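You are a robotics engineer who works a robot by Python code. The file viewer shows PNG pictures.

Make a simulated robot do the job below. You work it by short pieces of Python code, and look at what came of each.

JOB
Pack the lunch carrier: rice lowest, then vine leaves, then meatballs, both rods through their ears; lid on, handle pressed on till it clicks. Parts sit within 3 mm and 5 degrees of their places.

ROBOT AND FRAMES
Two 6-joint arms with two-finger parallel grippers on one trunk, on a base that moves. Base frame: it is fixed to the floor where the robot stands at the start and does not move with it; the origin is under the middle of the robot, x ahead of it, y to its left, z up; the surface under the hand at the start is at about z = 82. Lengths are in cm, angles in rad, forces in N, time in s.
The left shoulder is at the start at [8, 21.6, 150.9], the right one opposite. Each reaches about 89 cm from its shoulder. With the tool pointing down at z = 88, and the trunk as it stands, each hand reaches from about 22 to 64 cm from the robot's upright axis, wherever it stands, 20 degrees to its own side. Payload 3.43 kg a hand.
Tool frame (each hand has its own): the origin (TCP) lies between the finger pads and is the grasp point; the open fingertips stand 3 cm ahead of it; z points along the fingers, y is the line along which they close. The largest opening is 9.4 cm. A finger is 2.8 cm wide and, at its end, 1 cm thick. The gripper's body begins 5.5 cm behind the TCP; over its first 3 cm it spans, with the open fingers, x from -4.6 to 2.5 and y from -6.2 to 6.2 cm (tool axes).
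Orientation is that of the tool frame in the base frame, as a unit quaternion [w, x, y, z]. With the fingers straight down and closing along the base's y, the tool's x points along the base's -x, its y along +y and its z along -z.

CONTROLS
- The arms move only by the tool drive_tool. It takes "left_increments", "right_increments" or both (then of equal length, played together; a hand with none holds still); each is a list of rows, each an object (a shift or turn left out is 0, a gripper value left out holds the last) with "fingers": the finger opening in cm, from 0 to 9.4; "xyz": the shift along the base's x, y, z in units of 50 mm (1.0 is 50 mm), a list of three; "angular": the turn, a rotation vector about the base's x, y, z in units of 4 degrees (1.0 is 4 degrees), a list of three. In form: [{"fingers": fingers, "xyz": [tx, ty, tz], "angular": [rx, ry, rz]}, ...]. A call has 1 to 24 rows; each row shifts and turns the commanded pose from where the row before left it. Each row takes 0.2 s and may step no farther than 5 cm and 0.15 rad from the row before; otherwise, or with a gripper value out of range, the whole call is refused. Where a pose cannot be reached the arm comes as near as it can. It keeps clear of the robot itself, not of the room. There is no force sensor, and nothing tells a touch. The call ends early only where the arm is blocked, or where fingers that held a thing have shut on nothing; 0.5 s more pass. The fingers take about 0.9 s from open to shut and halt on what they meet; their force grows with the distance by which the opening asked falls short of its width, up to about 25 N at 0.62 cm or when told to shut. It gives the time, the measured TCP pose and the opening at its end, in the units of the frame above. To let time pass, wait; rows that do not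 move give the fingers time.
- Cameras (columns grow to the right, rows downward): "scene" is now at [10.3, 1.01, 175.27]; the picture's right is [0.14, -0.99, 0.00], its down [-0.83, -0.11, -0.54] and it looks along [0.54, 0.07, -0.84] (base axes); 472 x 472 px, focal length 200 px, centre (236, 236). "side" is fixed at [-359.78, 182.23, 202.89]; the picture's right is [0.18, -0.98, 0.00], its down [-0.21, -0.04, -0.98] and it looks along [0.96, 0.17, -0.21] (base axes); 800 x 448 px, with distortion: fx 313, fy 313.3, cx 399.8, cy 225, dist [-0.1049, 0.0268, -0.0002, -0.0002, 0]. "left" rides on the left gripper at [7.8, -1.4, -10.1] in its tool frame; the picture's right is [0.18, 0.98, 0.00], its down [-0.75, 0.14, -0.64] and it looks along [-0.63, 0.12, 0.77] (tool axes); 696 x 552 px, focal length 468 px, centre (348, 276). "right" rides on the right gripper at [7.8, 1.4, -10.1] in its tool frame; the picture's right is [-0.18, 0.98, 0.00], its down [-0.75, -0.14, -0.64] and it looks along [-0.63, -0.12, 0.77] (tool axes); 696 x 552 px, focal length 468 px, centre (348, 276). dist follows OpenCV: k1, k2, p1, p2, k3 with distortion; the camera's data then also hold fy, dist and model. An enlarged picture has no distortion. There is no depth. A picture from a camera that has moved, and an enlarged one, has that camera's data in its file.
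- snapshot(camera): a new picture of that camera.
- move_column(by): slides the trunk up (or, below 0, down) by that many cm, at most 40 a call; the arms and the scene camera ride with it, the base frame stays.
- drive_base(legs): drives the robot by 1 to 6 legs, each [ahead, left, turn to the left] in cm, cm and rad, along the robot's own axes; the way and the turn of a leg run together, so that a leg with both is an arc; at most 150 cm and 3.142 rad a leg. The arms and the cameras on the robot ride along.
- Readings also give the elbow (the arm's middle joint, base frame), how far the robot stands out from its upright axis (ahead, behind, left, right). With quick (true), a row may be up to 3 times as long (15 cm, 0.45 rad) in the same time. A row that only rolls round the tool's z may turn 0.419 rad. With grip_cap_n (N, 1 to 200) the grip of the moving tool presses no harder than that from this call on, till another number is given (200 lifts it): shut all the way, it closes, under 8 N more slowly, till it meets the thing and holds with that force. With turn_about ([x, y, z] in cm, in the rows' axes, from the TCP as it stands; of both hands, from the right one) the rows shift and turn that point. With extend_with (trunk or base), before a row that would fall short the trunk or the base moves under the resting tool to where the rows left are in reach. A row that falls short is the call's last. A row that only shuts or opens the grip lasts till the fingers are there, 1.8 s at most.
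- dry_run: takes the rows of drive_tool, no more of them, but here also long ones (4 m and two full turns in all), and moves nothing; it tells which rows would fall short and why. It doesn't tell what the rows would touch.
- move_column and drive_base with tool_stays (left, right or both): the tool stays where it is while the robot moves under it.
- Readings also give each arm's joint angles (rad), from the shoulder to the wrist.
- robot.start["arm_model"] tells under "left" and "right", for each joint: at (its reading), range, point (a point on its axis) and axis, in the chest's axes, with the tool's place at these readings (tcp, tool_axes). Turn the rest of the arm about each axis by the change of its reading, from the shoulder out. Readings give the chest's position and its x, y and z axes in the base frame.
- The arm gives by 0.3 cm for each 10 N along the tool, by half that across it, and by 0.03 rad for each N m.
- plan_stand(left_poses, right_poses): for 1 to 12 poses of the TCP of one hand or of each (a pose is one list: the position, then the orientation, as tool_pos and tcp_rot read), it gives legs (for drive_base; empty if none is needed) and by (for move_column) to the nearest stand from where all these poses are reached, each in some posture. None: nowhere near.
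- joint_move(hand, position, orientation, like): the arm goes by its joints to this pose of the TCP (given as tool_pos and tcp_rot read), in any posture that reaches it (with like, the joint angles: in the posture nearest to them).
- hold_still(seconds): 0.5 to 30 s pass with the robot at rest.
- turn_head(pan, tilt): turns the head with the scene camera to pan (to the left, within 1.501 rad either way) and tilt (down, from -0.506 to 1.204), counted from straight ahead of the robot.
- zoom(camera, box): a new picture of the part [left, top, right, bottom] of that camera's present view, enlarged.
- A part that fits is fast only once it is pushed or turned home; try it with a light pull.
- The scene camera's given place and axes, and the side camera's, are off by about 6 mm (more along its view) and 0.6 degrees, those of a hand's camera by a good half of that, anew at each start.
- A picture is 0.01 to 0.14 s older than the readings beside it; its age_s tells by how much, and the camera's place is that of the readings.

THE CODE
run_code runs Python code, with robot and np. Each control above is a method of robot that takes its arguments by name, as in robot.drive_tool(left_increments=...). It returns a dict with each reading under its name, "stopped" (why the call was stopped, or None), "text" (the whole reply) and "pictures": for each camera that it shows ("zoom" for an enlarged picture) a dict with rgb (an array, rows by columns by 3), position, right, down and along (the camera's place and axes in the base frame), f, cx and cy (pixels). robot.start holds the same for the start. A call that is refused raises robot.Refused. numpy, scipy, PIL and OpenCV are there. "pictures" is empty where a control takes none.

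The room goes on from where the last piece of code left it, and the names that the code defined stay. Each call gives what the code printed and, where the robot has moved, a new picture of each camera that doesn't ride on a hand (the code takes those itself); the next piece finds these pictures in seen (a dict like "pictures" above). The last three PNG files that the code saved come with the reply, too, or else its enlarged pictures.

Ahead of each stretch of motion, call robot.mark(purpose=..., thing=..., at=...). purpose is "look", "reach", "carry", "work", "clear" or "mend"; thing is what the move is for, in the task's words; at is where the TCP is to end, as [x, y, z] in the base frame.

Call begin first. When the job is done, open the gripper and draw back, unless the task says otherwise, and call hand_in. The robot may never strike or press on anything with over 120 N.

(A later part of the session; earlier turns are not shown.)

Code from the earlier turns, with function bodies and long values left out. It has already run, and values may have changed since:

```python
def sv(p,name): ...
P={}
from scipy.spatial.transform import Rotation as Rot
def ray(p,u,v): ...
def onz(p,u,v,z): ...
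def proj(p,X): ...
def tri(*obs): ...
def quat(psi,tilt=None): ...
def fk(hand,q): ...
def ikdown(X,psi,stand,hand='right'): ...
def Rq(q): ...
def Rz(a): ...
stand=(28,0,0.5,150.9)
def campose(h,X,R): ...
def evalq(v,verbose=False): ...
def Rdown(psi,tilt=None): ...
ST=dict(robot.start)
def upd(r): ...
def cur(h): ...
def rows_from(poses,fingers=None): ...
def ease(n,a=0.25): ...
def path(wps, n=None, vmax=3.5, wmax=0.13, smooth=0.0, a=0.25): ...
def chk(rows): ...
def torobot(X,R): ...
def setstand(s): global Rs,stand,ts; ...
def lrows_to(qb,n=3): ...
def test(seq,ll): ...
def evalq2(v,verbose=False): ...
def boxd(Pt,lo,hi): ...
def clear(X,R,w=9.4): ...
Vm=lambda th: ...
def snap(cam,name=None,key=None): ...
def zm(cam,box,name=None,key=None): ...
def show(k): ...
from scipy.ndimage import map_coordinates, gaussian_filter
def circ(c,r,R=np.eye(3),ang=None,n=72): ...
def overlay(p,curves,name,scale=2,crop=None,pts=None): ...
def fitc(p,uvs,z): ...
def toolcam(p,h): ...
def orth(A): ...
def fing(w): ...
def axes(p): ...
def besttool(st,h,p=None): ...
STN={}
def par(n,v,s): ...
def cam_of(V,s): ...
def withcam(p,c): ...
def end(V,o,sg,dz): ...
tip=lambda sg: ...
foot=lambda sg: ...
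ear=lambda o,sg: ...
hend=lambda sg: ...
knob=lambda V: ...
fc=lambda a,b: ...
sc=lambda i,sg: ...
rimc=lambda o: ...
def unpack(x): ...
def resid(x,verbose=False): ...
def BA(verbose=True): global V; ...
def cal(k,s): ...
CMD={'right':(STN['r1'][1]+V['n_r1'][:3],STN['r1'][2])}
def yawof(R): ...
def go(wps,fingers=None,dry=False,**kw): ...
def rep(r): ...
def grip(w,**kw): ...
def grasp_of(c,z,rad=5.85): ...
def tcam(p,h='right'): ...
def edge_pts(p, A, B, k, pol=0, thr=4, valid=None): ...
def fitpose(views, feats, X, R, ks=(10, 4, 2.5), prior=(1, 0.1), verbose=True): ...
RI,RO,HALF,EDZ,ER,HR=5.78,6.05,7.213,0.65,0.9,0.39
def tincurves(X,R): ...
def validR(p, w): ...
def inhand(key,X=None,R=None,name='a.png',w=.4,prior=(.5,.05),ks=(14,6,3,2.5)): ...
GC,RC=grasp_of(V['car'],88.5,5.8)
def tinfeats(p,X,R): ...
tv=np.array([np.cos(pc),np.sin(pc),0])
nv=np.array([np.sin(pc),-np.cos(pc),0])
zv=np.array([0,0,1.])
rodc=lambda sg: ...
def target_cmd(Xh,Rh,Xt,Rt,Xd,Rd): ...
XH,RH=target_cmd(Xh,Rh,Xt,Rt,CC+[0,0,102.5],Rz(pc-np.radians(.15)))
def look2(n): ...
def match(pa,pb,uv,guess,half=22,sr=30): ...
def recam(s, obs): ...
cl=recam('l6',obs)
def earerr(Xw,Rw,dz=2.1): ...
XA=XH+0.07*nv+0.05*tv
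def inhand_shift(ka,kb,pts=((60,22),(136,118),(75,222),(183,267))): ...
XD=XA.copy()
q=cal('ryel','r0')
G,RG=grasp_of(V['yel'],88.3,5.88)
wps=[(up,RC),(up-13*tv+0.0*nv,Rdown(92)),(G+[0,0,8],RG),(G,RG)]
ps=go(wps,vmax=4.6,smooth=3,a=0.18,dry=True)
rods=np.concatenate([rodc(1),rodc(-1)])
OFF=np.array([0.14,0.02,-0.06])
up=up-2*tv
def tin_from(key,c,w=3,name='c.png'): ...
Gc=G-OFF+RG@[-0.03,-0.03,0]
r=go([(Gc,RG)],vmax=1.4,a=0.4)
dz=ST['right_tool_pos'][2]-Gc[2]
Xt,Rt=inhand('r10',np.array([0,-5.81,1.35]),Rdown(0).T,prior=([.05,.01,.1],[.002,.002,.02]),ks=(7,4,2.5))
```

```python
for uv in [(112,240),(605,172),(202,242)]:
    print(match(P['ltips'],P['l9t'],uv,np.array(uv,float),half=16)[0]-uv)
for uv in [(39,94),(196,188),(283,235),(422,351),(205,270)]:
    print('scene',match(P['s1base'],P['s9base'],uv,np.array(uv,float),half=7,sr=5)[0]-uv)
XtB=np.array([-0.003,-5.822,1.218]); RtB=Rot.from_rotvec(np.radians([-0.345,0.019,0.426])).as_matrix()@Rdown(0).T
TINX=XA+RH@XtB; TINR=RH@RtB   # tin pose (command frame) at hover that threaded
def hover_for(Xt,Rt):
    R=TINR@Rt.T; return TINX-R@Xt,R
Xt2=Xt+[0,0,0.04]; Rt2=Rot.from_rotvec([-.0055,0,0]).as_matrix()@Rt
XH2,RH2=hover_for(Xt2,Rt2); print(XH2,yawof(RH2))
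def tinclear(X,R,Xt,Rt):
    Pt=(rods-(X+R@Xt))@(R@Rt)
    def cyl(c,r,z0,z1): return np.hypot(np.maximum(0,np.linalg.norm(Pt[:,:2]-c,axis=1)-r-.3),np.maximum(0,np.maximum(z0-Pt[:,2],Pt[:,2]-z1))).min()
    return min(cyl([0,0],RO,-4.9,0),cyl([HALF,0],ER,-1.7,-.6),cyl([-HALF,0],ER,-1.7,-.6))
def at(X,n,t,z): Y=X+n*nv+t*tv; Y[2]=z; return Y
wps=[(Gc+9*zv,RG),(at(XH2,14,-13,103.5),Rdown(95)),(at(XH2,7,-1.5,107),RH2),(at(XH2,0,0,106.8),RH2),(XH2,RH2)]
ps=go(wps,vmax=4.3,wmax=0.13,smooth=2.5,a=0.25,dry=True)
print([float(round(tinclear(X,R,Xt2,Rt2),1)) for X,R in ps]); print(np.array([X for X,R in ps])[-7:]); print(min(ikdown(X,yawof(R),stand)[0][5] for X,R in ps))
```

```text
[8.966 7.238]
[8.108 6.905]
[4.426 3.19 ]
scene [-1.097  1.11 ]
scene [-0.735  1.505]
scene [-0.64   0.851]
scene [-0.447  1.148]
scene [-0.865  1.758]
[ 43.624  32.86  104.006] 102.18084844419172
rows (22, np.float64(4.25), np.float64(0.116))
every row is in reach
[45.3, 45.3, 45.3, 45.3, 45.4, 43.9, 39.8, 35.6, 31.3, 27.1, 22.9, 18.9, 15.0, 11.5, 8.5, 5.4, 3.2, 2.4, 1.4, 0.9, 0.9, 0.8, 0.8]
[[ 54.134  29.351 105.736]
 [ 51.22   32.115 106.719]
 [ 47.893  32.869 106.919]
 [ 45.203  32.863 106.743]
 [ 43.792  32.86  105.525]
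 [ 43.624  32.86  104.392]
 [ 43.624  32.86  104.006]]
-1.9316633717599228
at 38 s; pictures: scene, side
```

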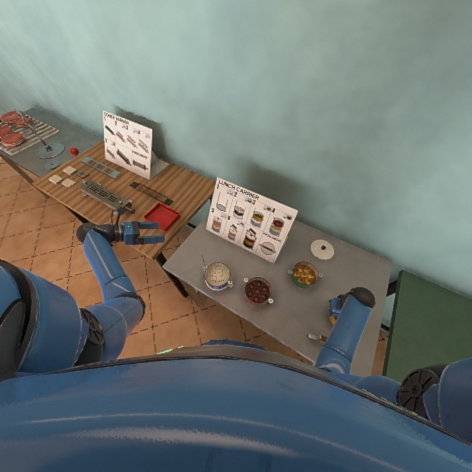

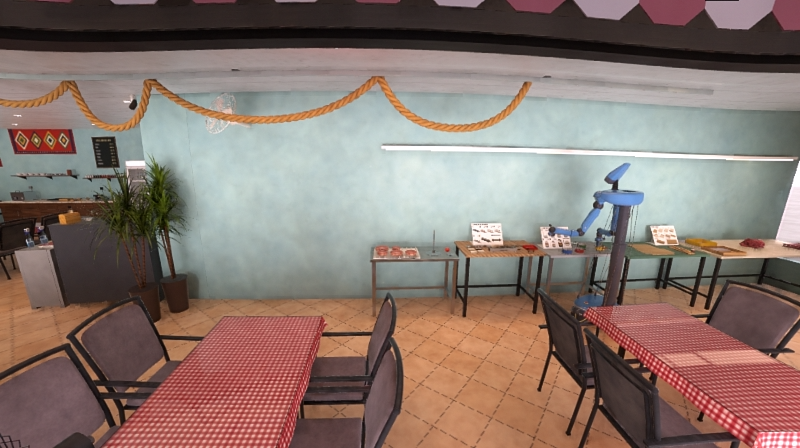

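```python
robot.mark(purpose='carry',thing='vine leaves tin',at=[float(XH2[0]),float(XH2[1]),93.2])
go(wps,n=24,vmax=4.3,wmax=0.13,smooth=2.5,a=0.33)
look2(11)
zm('left',[430,120,546,212],None,'l11z')
Xt,Rt=inhand('r11',Xt2,Rt2,name='c.png',prior=([.05,.01,.02],[.003,.002,.02]),ks=(7,4,2.5))
def hovercheck(k):
    p=P[k]; q=withcam(p,cl)
    tp,c1=match(P['l6z'],p,(268,406),np.array([268,406.]),half=20)
    tp=tp+[8,-5]
    # ear top ellipse
    X0=tip(1)(V)+[0,0,2.03]
    fe=lambda p,X,R:[(circ([0,0,0],HR,n=40),circ([0,0,0],HR+.1,n=40),1,1)]
    X,R,M=fitpose([(q,None)],fe,X0,np.eye(3),prior=(.2,1e-4),ks=(6,3,1.5),verbose=False)
    h=proj(q,X)[0]; a,b=proj(q,np.array([tip(1)(V),X0])); d=(b-a)/np.linalg.norm(b-a); n=np.array([d[1],-d[0]])
    pxcm=abs((proj(q,X0+0.945*nv+0.326*tv)[0]-b)@n)
    print('tip',tp,c1,'hole',h,'lateral (+n) %.3f cm'%((h-tp)@n/pxcm),'ear top over tip %.2f'%((h-tp)@d/np.linalg.norm(b-a)*2.03))
    overlay(q,[circ(X,HR,n=20)],'b.png',scale=1,pts=[tp+d*s for s in range(-200,260,15)])
hovercheck('l6z'); hovercheck('l11z')
```

```text
rows (24, np.float64(4.36), np.float64(0.119))
t 43.5 stopped None cmd [ 43.624  32.86  104.006] read-cmd [ 0.176  0.1   -0.016] fk-cmd [ 0.172  0.011 -0.015] rot err deg [-0.058  0.356  0.184] w 0.34 q [-0.878, 0.408, 0.0, 1.447, -0.002, -1.85, -0.271] chest [21.84, -3.88, 150.92]
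n [35, 16, 8] med 0.2
tin in tool [ 0.001 -5.819  1.443] rot(tool axes) [-0.412  0.052  0.085]
tip [275.997 400.998] 1.0 hole [414.004 318.858] lateral (+n) -0.115 cm ear top over tip 2.02
tip [274.517 401.182] 0.89 hole [403.064 316.328] lateral (+n) -0.035 cm ear top over tip 1.94
at 44 s; pictures: scene, side, a.png, c.png, b.png
```

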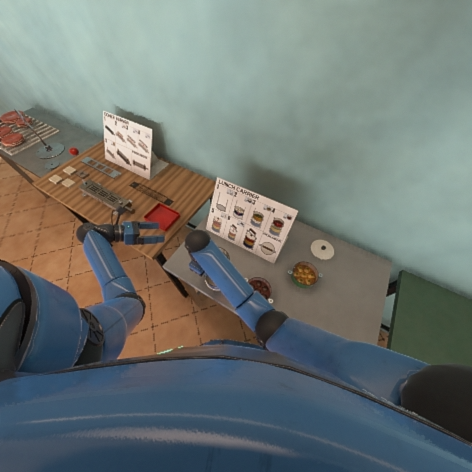

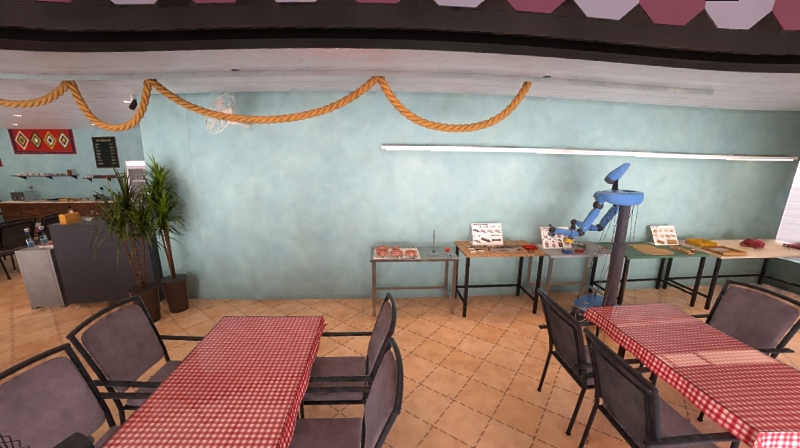

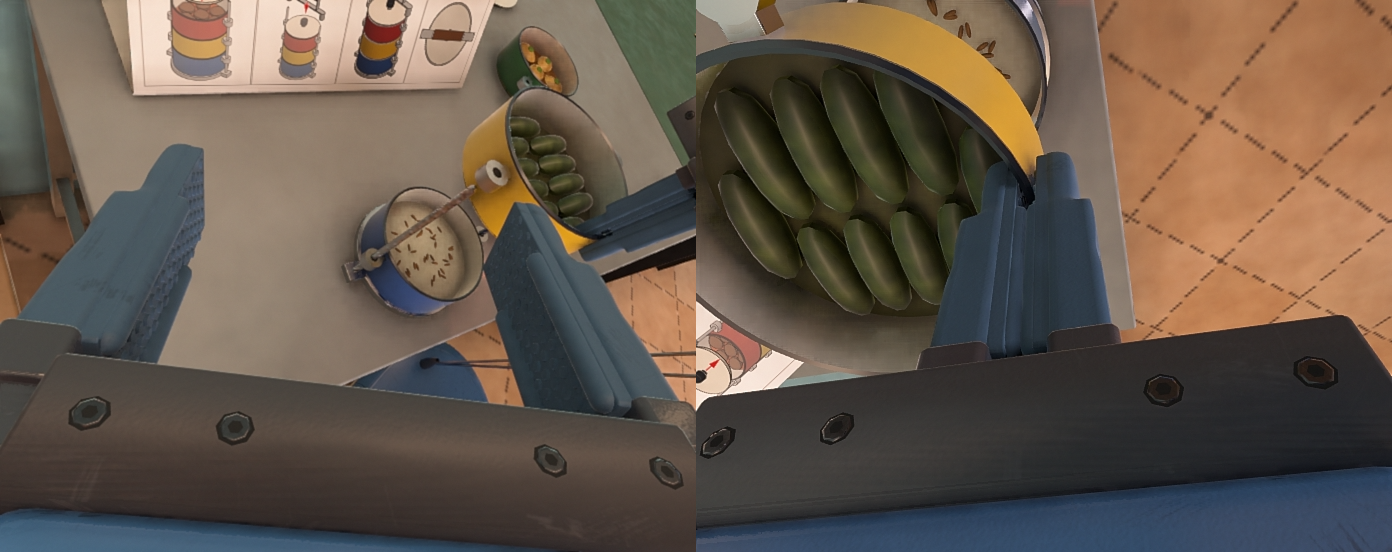

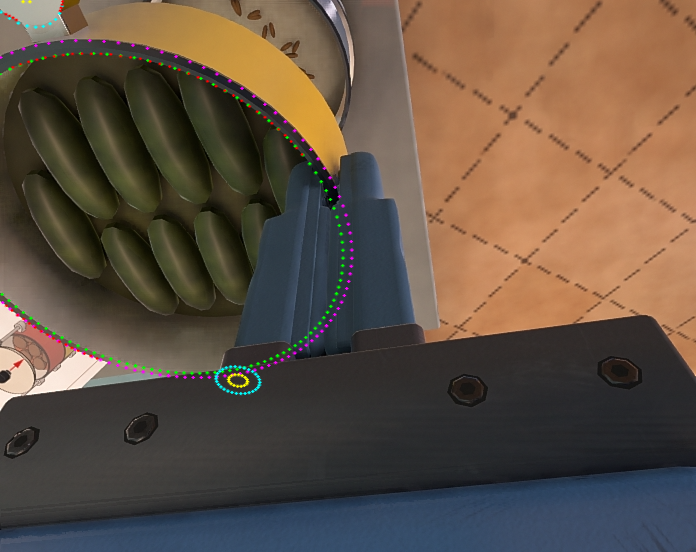

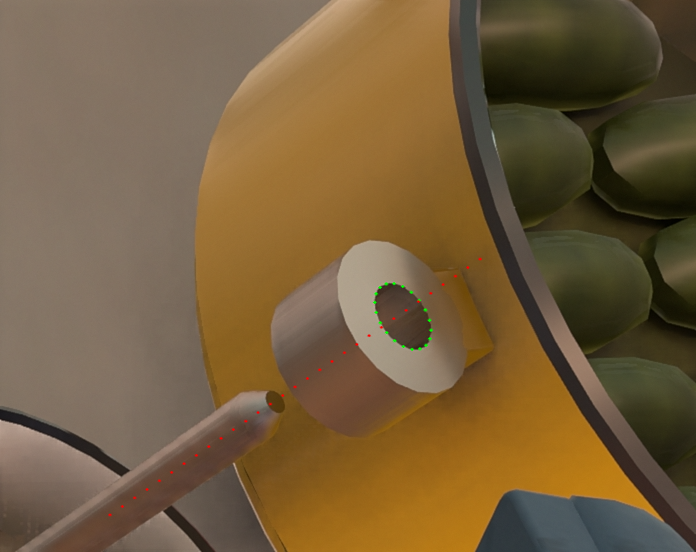

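```python
e=match(P['l8b'],P['l9b'],(190,345),np.array([190,345.]),half=36)[0]-[190,345]
f0=match(P['l8b'],P['l9b'],(115,390),np.array([115,390.]),half=26)[0]-[115,390]
q=withcam(P['l8b'],cl); pz=proj(q,np.array([foot(1)(V)+4*zv,foot(1)(V)+3*zv])); print('blue ear moved',e,f0,'px per cm down',pz[1]-pz[0])
def inhand_shift(ka,kb,pts=((60,22),(136,118),(75,222),(183,267))):
    s=np.array([ (match(P[ka],P[kb],uv,np.array(uv,float),half=16,sr=14)[0]-uv) for uv in pts]); print('in-hand shift px',s.round(1).tolist()); return np.median(np.linalg.norm(s,axis=1))
XA2=XH2+0.02*nv
go([(XA2-1.65*zv,RH2)],n=6,a=0.3)
look2(12); s=inhand_shift('r11','r12')
if s<1.0 and ST['right_tool_pos'][2]-CMD['right'][0][2]<0.2:
    go([(at(XA2,0,0,93.3),RH2)],vmax=1.2,a=0.3)
    look2(13); inhand_shift('r11','r13')
    zm('left',[325,130,545,325],'b.png','l13b')
    zm('side',[545,215,600,260],'c.png','side13')
```

```text
blue ear moved [-4.184  0.762] [-0.89  -0.364] px per cm down [-17.546  12.136]
rows (6, np.float64(0.39), np.float64(0.0))
t 45.0 stopped None cmd [ 43.644  32.864 102.356] read-cmd [ 0.116  0.096 -0.136] fk-cmd [0.15  0.125 0.052] rot err deg [-0.007  0.352  0.187] w 0.34 q [-0.878, 0.403, 0.0, 1.405, -0.002, -1.801, -0.271] chest [21.83, -3.85, 150.92]
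in-hand shift px [[0.0, -0.0], [0.0, -0.0], [-0.1, 0.0], [0.0, 0.0]]
rows (11, np.float64(1.18), np.float64(0.0))
t 47.5 stopped None cmd [43.644 32.864 93.3  ] read-cmd [0.126 0.036 0.01 ] fk-cmd [0.06  0.102 0.056] rot err deg [-0.1    0.308  0.204] w 0.34 q [-0.88, 0.41, 0.0, 1.11, -0.002, -1.515, -0.269] chest [21.84, -3.85, 150.92]
in-hand shift px [[0.1, -0.1], [-0.0, 0.0], [-0.0, -0.0], [-0.2, 0.3]]
at 47 s; pictures: scene, side, a.png, b.png, c.png
```

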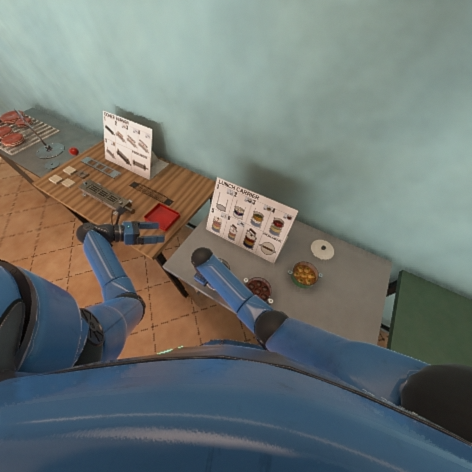

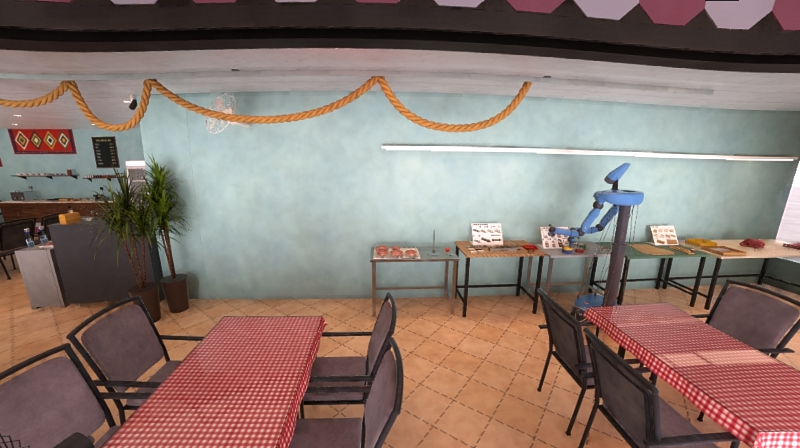

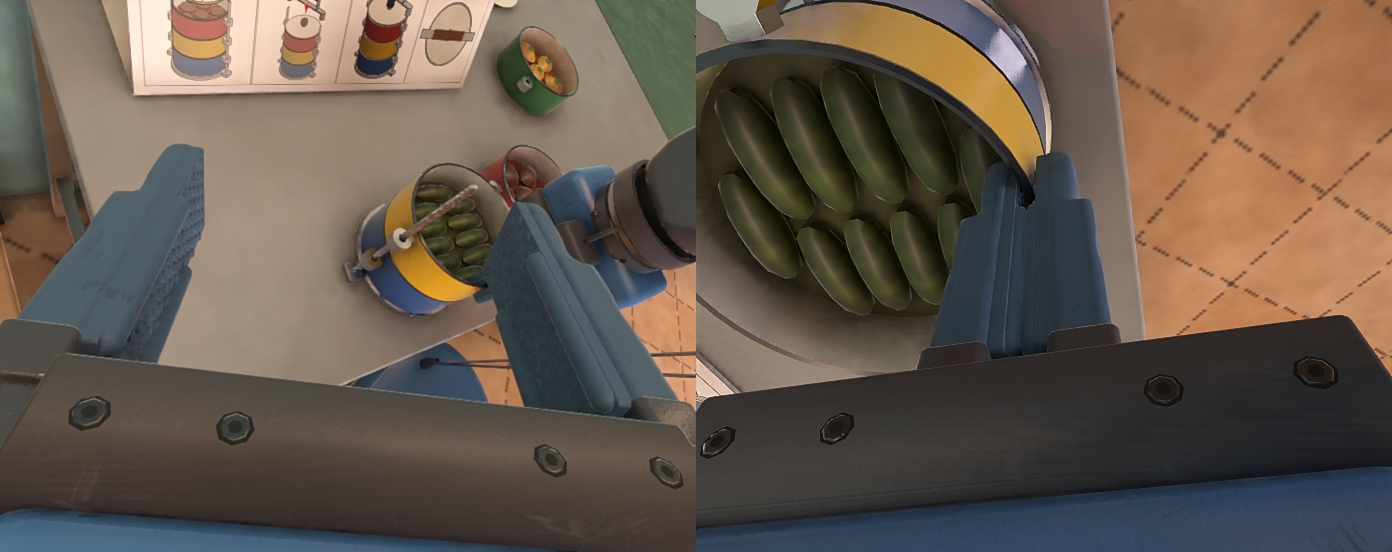

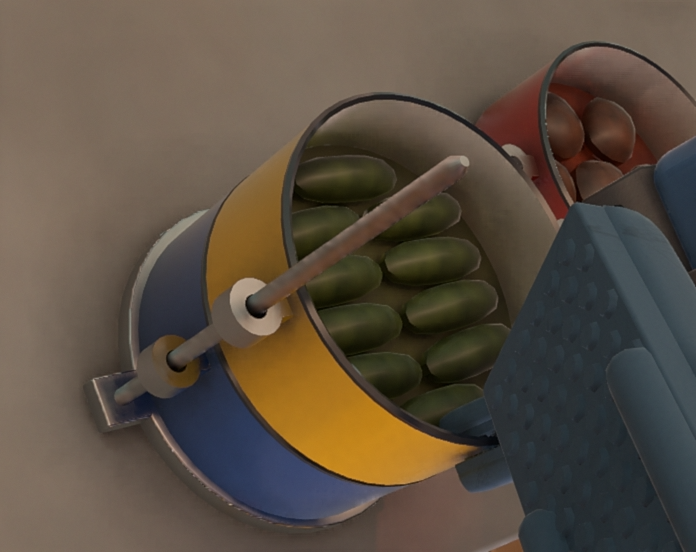

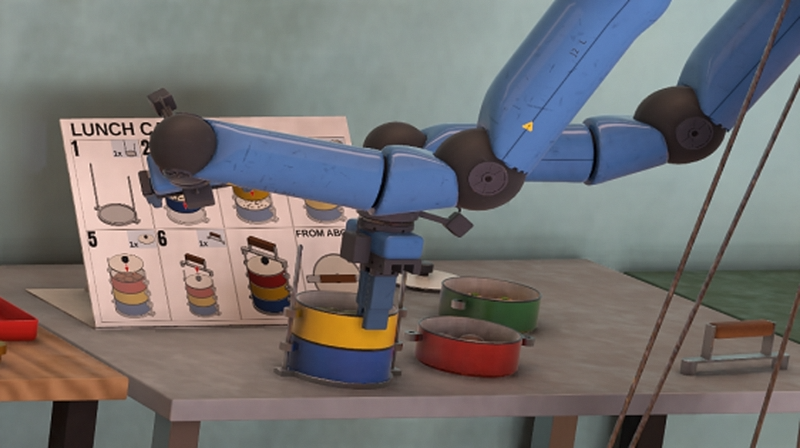

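```python
go([(at(XA2,0,0,93.18),RH2)],n=1)
up=at(XA2,0,-2,100.5)
robot.mark(purpose='clear',thing='vine leaves tin',at=up.tolist())
grip(2.6)
G,RG=grasp_of(V['red'],88.3,5.84); Gc=G-OFF
go([(at(XA2,0,0,98.5),RC),(up,RC)],vmax=2.6,smooth=1.5,a=0.35)
wps=[(at(XA2,0,-12,99.5),Rdown(98)),(Gc+[-0.5,0.5,7],RG),(Gc+4.5*zv,RG)]
ps=go(wps,vmax=3,smooth=3,a=0.35,dry=True); c_=[float(round(clear(X,R,2.6),1)) for X,R in ps]; print(c_)
assert min(c_)>2
robot.mark(purpose='reach',thing='meatballs tin',at=G.tolist())
go(wps,vmax=3,smooth=3,a=0.35)
look2(14)
zm('left',[325,130,545,325],'b.png','l14b')
Xy,Ry=tin_from('r14',V['red'],w=2.6)
```

```text
rows (1, np.float64(0.12), np.float64(0.0))
t 47.9 stopped None cmd [43.644 32.864 93.18 ] read-cmd [ 0.266  0.036 -0.08 ] fk-cmd [0.168 0.023 0.016] rot err deg [-0.028  0.241  0.206] w 0.34 q [-0.878, 0.408, 0.0, 1.108, -0.003, -1.51, -0.271] chest [21.83, -3.86, 150.92]
t 48.7 stopped None cmd [43.644 32.864 93.18 ] read-cmd [ 0.276  0.076 -0.11 ] fk-cmd [0.167 0.17  0.06 ] rot err deg [-0.006  0.319  0.207] w 2.66 q [-0.878, 0.412, 0.0, 1.103, -0.003, -1.508, -0.271] chest [21.82, -3.86, 150.92]
rows (5, np.float64(2.44), np.float64(0.004))
t 50.2 stopped None cmd [ 44.067  30.909 100.5  ] read-cmd [ 0.073  0.131 -0.13 ] fk-cmd [0.178 0.09  0.052] rot err deg [0.135 0.165 0.148] w 2.66 q [-0.864, 0.344, 0.0, 1.436, 0.003, -1.778, -0.284] chest [21.81, -3.91, 150.92]
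rows (11, np.float64(2.84), np.float64(0.031))
every row is in reach
[4.5, 4.2, 3.4, 2.7, 2.6, 3.2, 4.6, 4.9, 5.9, 6.6, 7.0, 7.1]
rows (11, np.float64(2.84), np.float64(0.031))
t 52.7 stopped None cmd [51.292 15.383 92.86 ] read-cmd [0.138 0.057 0.06 ] fk-cmd [0.077 0.063 0.074] rot err deg [-0.11   0.005  0.186] w 2.66 q [-0.62, -0.058, 0.0, 1.71, 0.0, -1.653, -0.368] chest [21.82, -3.89, 150.92]
n [41, 72] med 0.46
tin in tool [ 0.121 -5.711  5.893] rot [ 2.082 -0.142  0.151] world [57.137 15.624 86.969] [92.98  -0.025 -2.051]
at 53 s; pictures: scene, side, a.png, b.png, c.png
```

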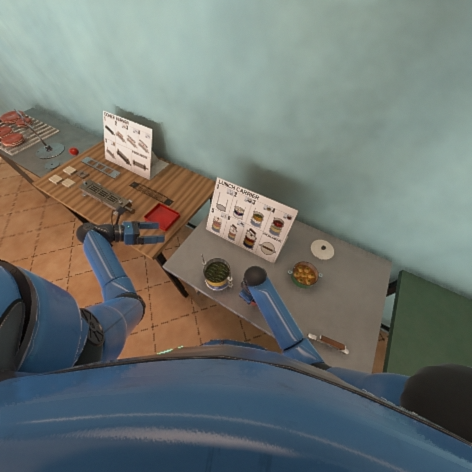

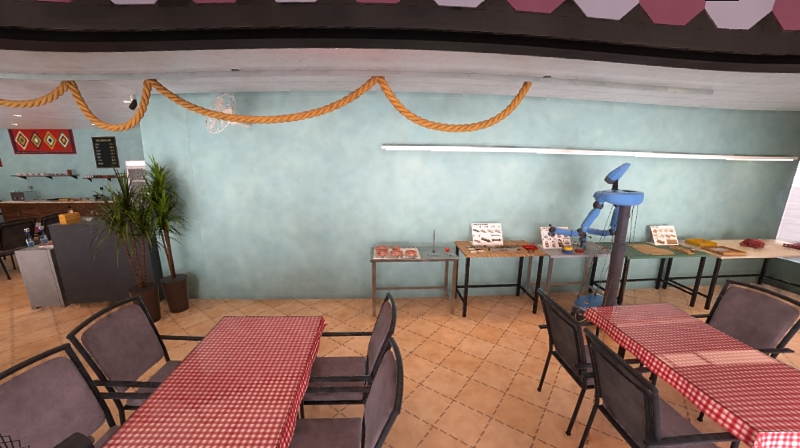

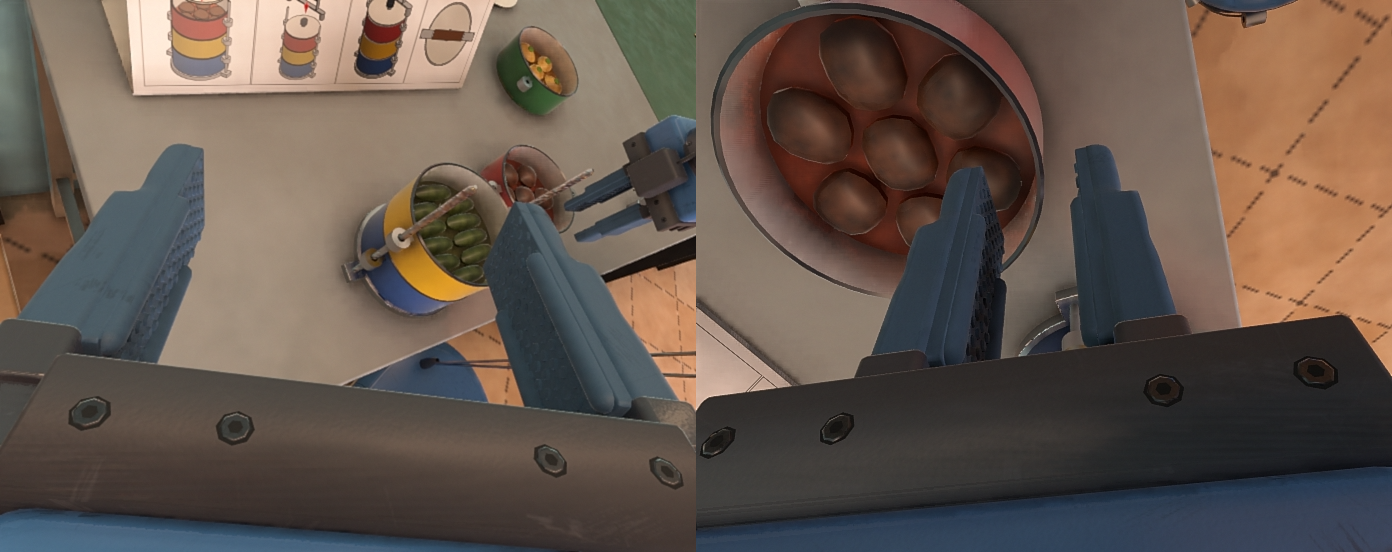

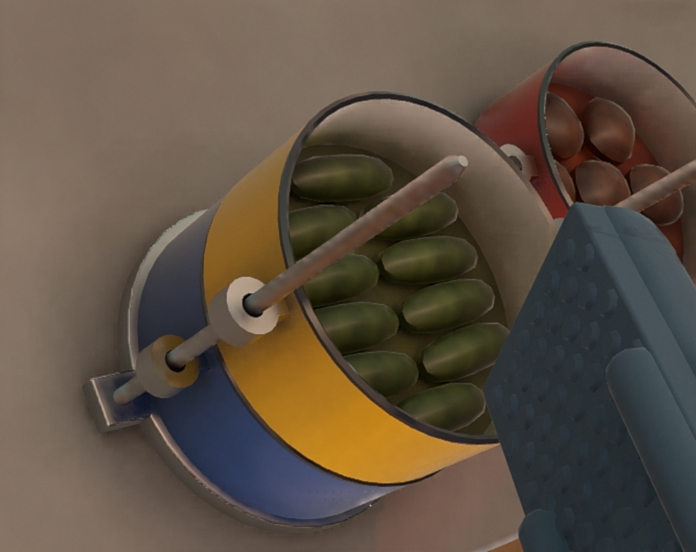

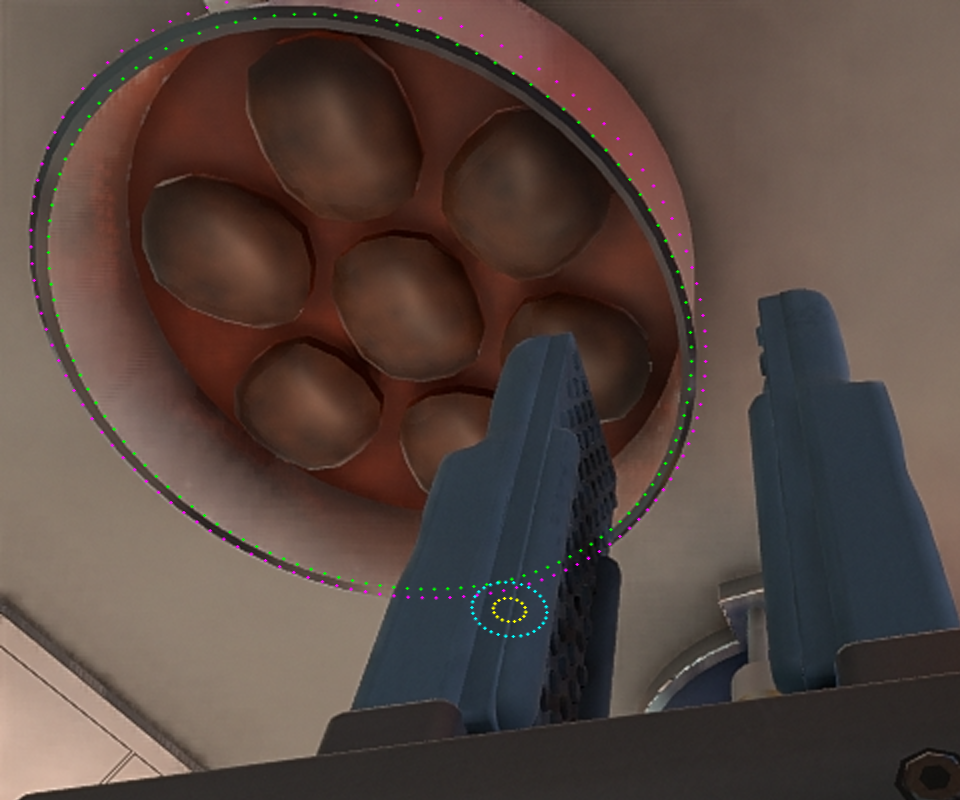

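```python
_tf=tinfeats
def tinfeats(p,X,R):
    F=_tf(p,X,R); F[0]=(F[0][0],F[0][1],1,1); return F
Xh,Rh=STN['r14'][1:]; p=tcam(P['r14'])
X0=Rh.T@(np.array([*V['red'][:2],86.92])-Xh); print(X0)
X,R,M=fitpose([(p,validR(p,2.66))],lambda p,X,R:_tf(p,X,R)[:2],X0,Rh.T@Rz(V['red'][2]),prior=([.3,.3,.05],[.001,.001,.001]),ks=(3,2.5,2))
print(X,np.degrees(Rot.from_matrix(R@Rdown(0)).as_rotvec()))
overlay(p,tincurves(X,R),'a.png',scale=2,crop=(0,0,480,400))
```

```text
[ 0.048 -5.842  5.942]
n [39, 79] med 0.27
[ 0.059 -5.838  5.904] [ 0.666 -0.125  0.175]
at 53 s; pictures: a.png
```

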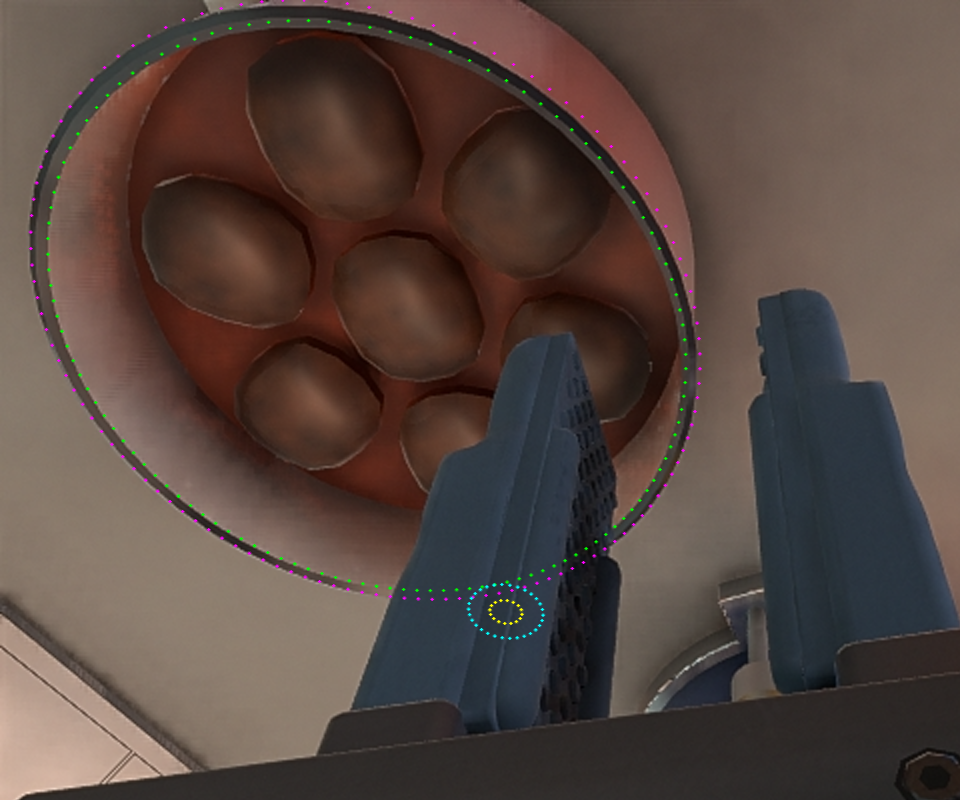

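```python
Gc=Gc+RG@[-0.03,0,0.04]
r=go([(Gc,RG)],vmax=1.3,a=0.4)
dz=ST['right_tool_pos'][2]-Gc[2]
assert r['stopped'] is None and dz<0.2
grip(0)
Xt,Rt=inhand('r15',np.array([0,-5.81,1.4]),Rdown(0).T,prior=([.05,.01,.1],[.002,.002,.02]),ks=(5,3,2.5))
overlay(tcam(P['r15']),tincurves(Xt,Rt),'a.png',scale=2,crop=(0,0,480,400))
```

```text
rows (6, np.float64(1.22), np.float64(0.0))
t 54.4 stopped None cmd [51.291 15.413 88.32 ] read-cmd [ 0.149 -0.073 -0.03 ] fk-cmd [0.112 0.016 0.065] rot err deg [-0.1  -0.06  0.19] w 2.66 q [-0.62, -0.045, 0.0, 1.553, -0.002, -1.508, -0.368] chest [21.81, -3.9, 150.92]
t 55.3 stopped None cmd [51.291 15.413 88.32 ] read-cmd [ 0.159 -0.063 -0.07 ] fk-cmd [0.131 0.049 0.065] rot err deg [-0.061 -0.017  0.203] w 0.36 q [-0.62, -0.044, 0.0, 1.552, -0.002, -1.508, -0.367] chest [21.82, -3.9, 150.92]
n [25, 14, 7] med 0.23
tin in tool [ 0.04  -5.81   1.424] rot(tool axes) [ 1.006 -0.924 -0.1  ]
at 55 s; pictures: scene, side, a.png
```

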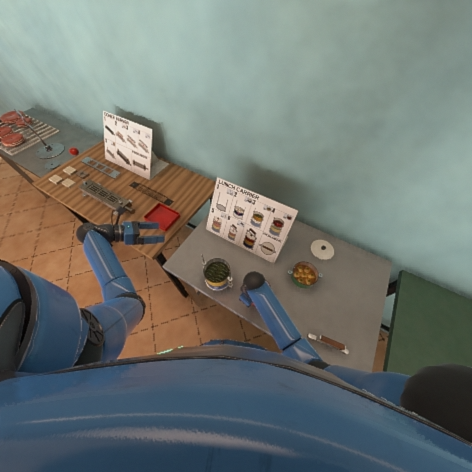

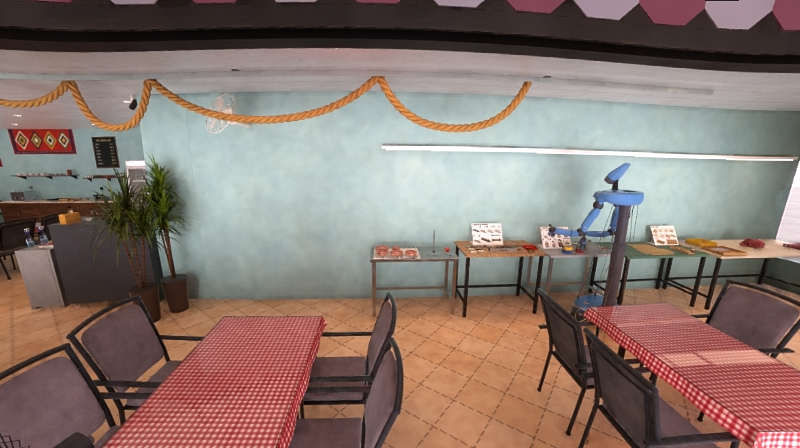

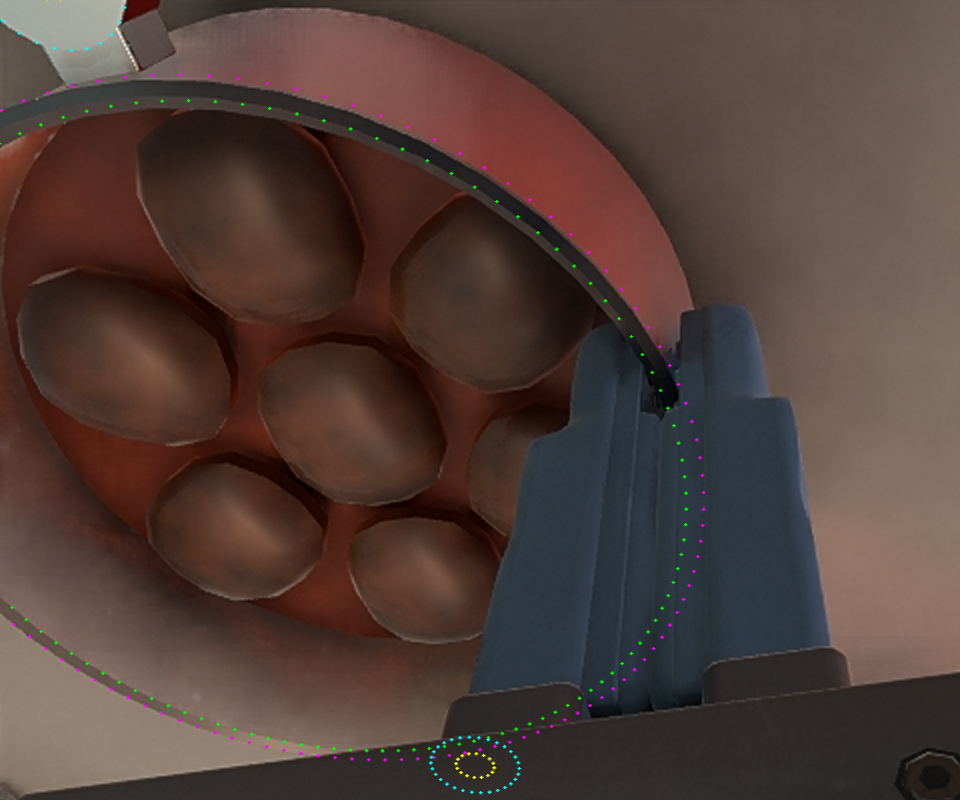

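```python
def tinfeats(p,X,R):
    F=_tf(p,X,R); c=R.T@(p['position']-X); a=np.degrees(np.arctan2(c[1],c[0]))
    return F[1:]+[(circ([0,0,-BAND],RO,ang=(a-30,a+30),n=30),circ([0,0,-BAND],RO+.1,ang=(a-30,a+30),n=30),1,1)]
for BAND in (0.15,0.2,0.25):
    print(BAND); inhand('r10',np.array([0,-5.81,1.4]),Rdown(0).T,prior=([.05,.01,.1],[.001,.001,.02]),ks=(4,3,2.5))
BAND=0.2
Xt,Rt=inhand('r15',np.array([0,-5.81,1.35]),Rdown(0).T,prior=([.05,.01,.1],[.001,.001,.02]),ks=(4,3,2.5))
overlay(tcam(P['r15']),tincurves(Xt,Rt),'a.png',scale=2,crop=(0,0,480,400))
Xt3=Xt+[0,0,0.04]; Rt3=Rot.from_rotvec([-.006,0,0]).as_matrix()@Rt
XH3,RH3=hover_for(Xt3,Rt3); XH3=XH3+.02*nv; print(XH3,yawof(RH3))
wps=[(Gc+5*zv,RG),(at(XH3,10,-13,101.5),Rdown(97)),(at(XH3,8,-3,106.8),RH3),(at(XH3,3,0,107),RH3),(at(XH3,0,0,106.6),RH3),(XH3,RH3)]
ps=go(wps,vmax=3.3,wmax=0.13,smooth=2.5,a=0.33,dry=True)
print([float(round(tinclear(X,R,Xt3,Rt3),1)) for X,R in ps]);print([float(round(clear(X,R,.4),1)) for X,R in ps]); print(np.array([X for X,R in ps])[-7:]); print(min(ikdown(X,yawof(R),stand)[0][5] for X,R in ps))
```

```text
0.15
n [15, 8, 26] med 0.2
tin in tool [ 0.013 -5.811  1.261] rot(tool axes) [-0.373  0.006  0.824]
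0.2
n [15, 4, 26] med 0.22
tin in tool [-0.022 -5.854  1.335] rot(tool axes) [-0.004  0.002  0.542]
0.25
n [15, 5, 26] med 0.22
tin in tool [-0.037 -5.876  1.354] rot(tool axes) [-0.004  0.002  0.576]
n [15, 4, 26] med 0.2
tin in tool [-0.024 -5.852  1.334] rot(tool axes) [-0.005  0.002  0.514]
[ 43.621  32.78  103.93 ] 102.70500747980927
rows (18, np.float64(3.14), np.float64(0.027))
every row is in reach
[6.0, 6.0, 6.0, 6.0, 6.0, 5.9, 5.3, 5.1, 5.0, 3.8, 2.6, 2.3, 2.1, 1.6, 1.3, 0.9, 0.8, 0.8, 0.8]
[7.0, 7.0, 7.0, 7.0, 6.8, 6.0, 5.0, 5.3, 4.5, 2.3, 1.7, 2.9, 5.0, 6.3, 7.0, 7.2, 7.1, 6.9, 6.9]
[[ 50.979  31.761 106.741]
 [ 48.284  32.804 106.93 ]
 [ 45.932  33.097 106.857]
 [ 44.29   32.925 106.124]
 [ 43.66   32.789 104.985]
 [ 43.621  32.78  104.195]
 [ 43.621  32.78  103.93 ]]
-1.9355373906247941
at 55 s; pictures: scene, side, a.png
```

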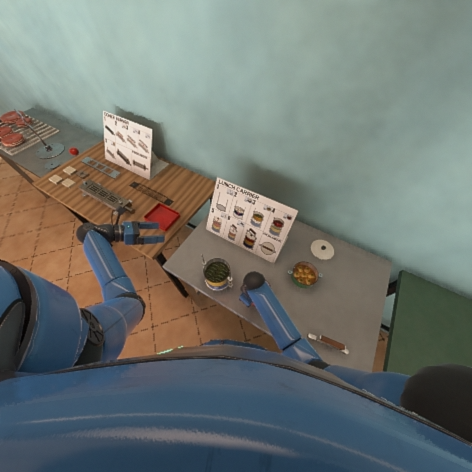

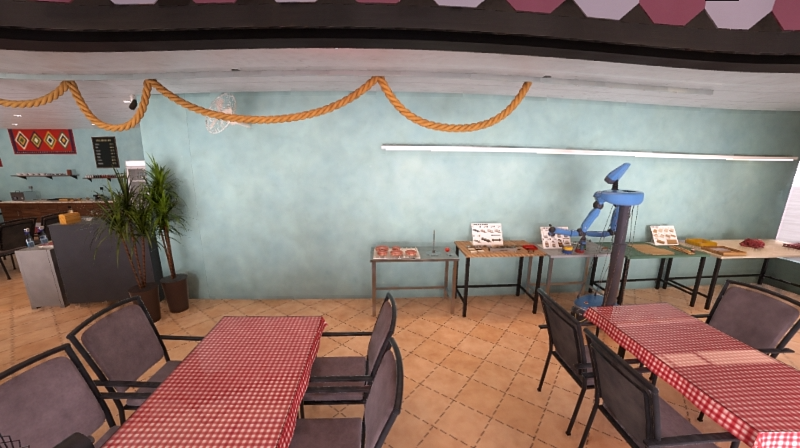

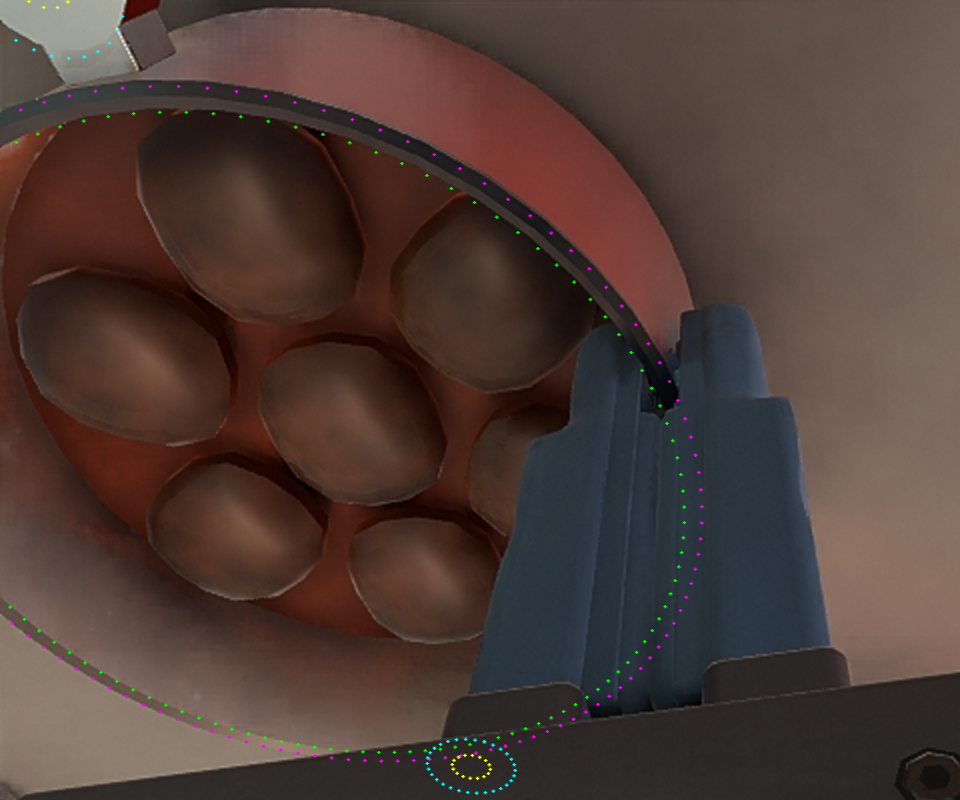

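```python
def gm(p):
    q=dict(p); im=gaussian_filter(p['rgb'].astype(float),(1,1,0)); m=np.sqrt((np.gradient(im,axis=0)**2+np.gradient(im,axis=1)**2).sum(2)); q['rgb']=np.repeat(np.clip(m*8,0,255).astype(np.uint8)[...,None],3,2); return q
sh=[match(gm(P['r10']),gm(P['r15']),uv,np.array(uv,float),half=13,sr=5) for uv in((66,21),(28,30))]
print([(m-uv,c) for (m,c),uv in zip(sh,((66,21),(28,30)))])
XH3,RH3=XA2.copy(),RH2
wps=[(Gc+5*zv,RG),(at(XH3,11.5,-13,101.5),Rdown(97)),(at(XH3,9.5,-3.5,106.8),RH3),(at(XH3,3.5,0,107),RH3),(at(XH3,0,0,106.6),RH3),(XH3,RH3)]
ps=go(wps,vmax=3.3,wmax=0.13,smooth=2.5,a=0.33,dry=True)
c1=[float(round(tinclear(X,R,Xt2,Rt2),1)) for X,R in ps];c2=[float(round(clear(X,R,.4),1)) for X,R in ps]; print(c1,c2)
assert min(c2)>2 and np.abs(sh[0][0]-(66,21)).max()<3
robot.mark(purpose='carry',thing='meatballs tin',at=[float(XH3[0]),float(XH3[1]),97.8])
go(wps,vmax=3.3,wmax=0.13,smooth=2.5,a=0.33)
look2(16); zm('left',[430,120,546,212],None,'l16z'); hovercheck('l16z'); inhand_shift('r15','r16')
```

```text
[(array([0.   , 0.013]), 1.0), (array([ 0.003, -0.002]), 1.0)]
rows (19, np.float64(3.13), np.float64(0.026))
every row is in reach
[5.9, 5.9, 5.9, 5.9, 5.9, 6.0, 5.7, 5.7, 6.1, 5.8, 4.5, 3.7, 3.4, 2.4, 1.7, 1.3, 0.8, 0.8, 0.8, 0.8] [7.0, 7.0, 7.0, 7.0, 6.9, 6.2, 5.1, 4.9, 5.5, 4.3, 2.8, 3.1, 4.3, 5.6, 6.6, 7.1, 7.2, 7.1, 6.9, 6.9]
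rows (19, np.float64(3.13), np.float64(0.026))
t 59.4 stopped None cmd [ 43.644  32.864 104.006] read-cmd [ 0.116  0.056 -0.126] fk-cmd [0.069 0.031 0.021] rot err deg [0.077 0.201 0.327] w 0.35 q [-0.881, 0.407, 0.0, 1.45, -0.005, -1.85, -0.271] chest [21.85, -3.85, 150.92]
tip [277.267 402.01 ] 0.99 hole [418.93  311.434] lateral (+n) -0.064 cm ear top over tip 2.12
in-hand shift px [[0.4, -0.2], [2.3, 2.6], [1.1, -0.8], [1.6, -0.8]]
at 59 s; pictures: scene, side, a.png, b.png
```

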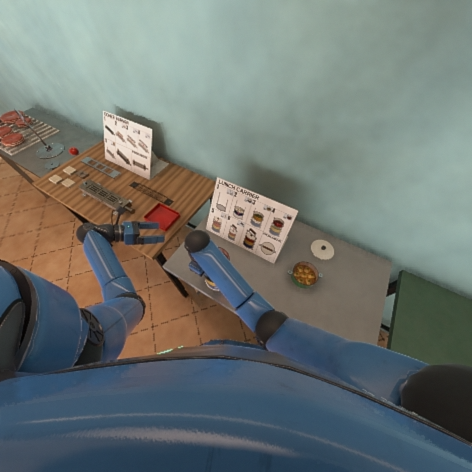

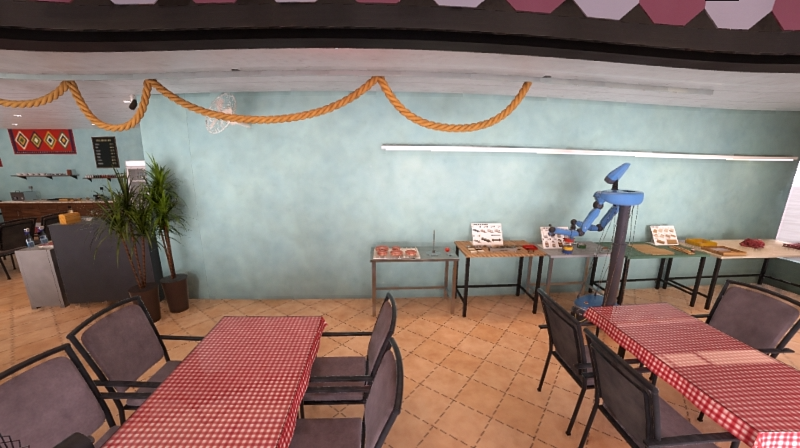

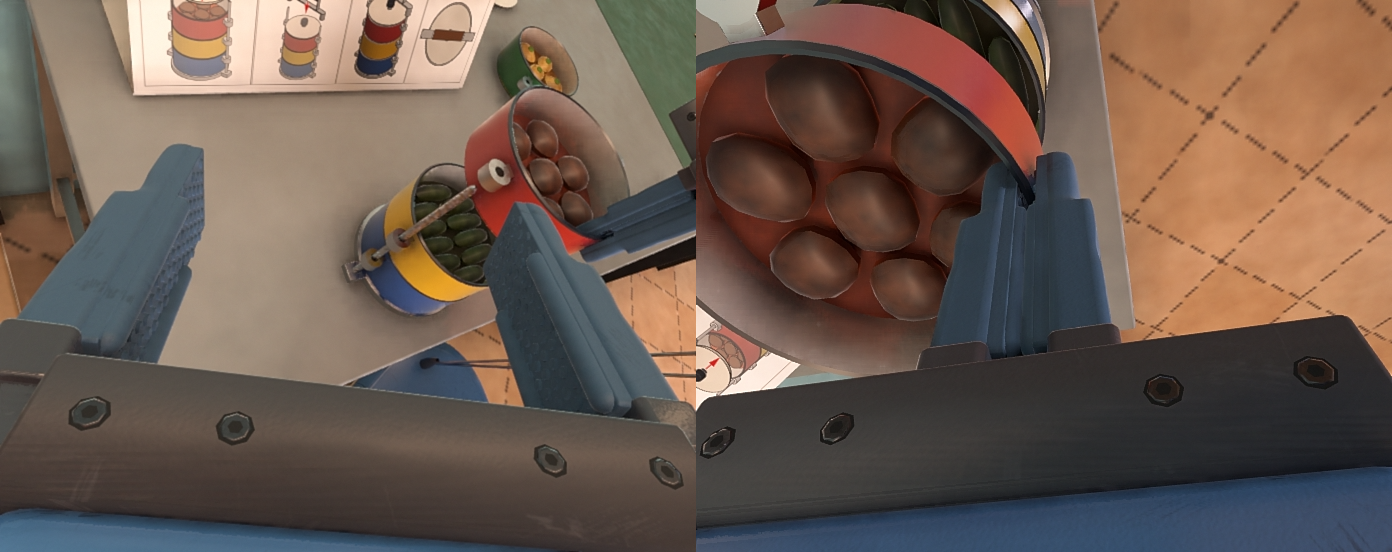

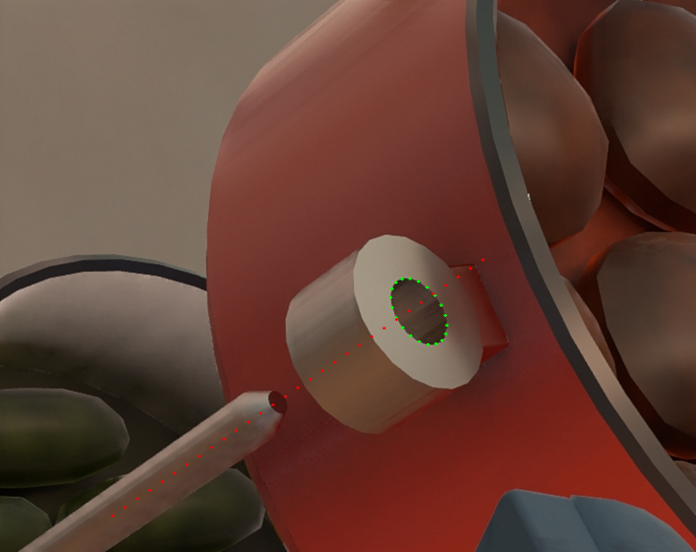

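```python
XA3=XH3+0.04*nv+0.05*tv
go([(XA3-0.5*zv,RH3),(XA3-1.75*zv,RH3)],n=6,a=0.3)
look2(17); s=inhand_shift('r16','r17',pts=((60,22),(150,160),(75,222),(183,267)))
if s<1.0 and ST['right_tool_pos'][2]-CMD['right'][0][2]<0.2:
    go([(at(XA3,0,0,97.65),RH3)],vmax=1.0,a=0.4)
    look2(18); inhand_shift('r16','r18',pts=((60,22),(150,160),(75,222),(183,267)))
    zm('left',[325,110,590,325],'b.png','l18b')
    zm('side',[545,215,600,260],'c.png','side18')
```

```text
rows (6, np.float64(0.42), np.float64(0.0))
t 60.8 stopped None cmd [ 43.672  32.921 102.256] read-cmd [ 0.238  0.039 -0.086] fk-cmd [ 0.178 -0.019 -0.005] rot err deg [0.052 0.197 0.196] w 0.35 q [-0.878, 0.401, 0.0, 1.403, -0.005, -1.798, -0.272] chest [21.83, -3.87, 150.92]
in-hand shift px [[0.0, -0.1], [-0.2, -0.1], [0.0, -0.0], [-0.1, -0.0]]
rows (8, np.float64(0.95), np.float64(0.0))
t 62.9 stopped None cmd [43.672 32.921 97.65 ] read-cmd [ 0.268  0.049 -0.15 ] fk-cmd [0.085 0.057 0.013] rot err deg [0.081 0.192 0.188] w 0.35 q [-0.88, 0.396, 0.0, 1.267, -0.005, -1.656, -0.269] chest [21.83, -3.87, 150.92]
in-hand shift px [[0.1, -0.2], [-0.2, -0.1], [0.0, -0.1], [-0.1, -0.1]]
at 63 s; pictures: scene, side, a.png, b.png, c.png
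```

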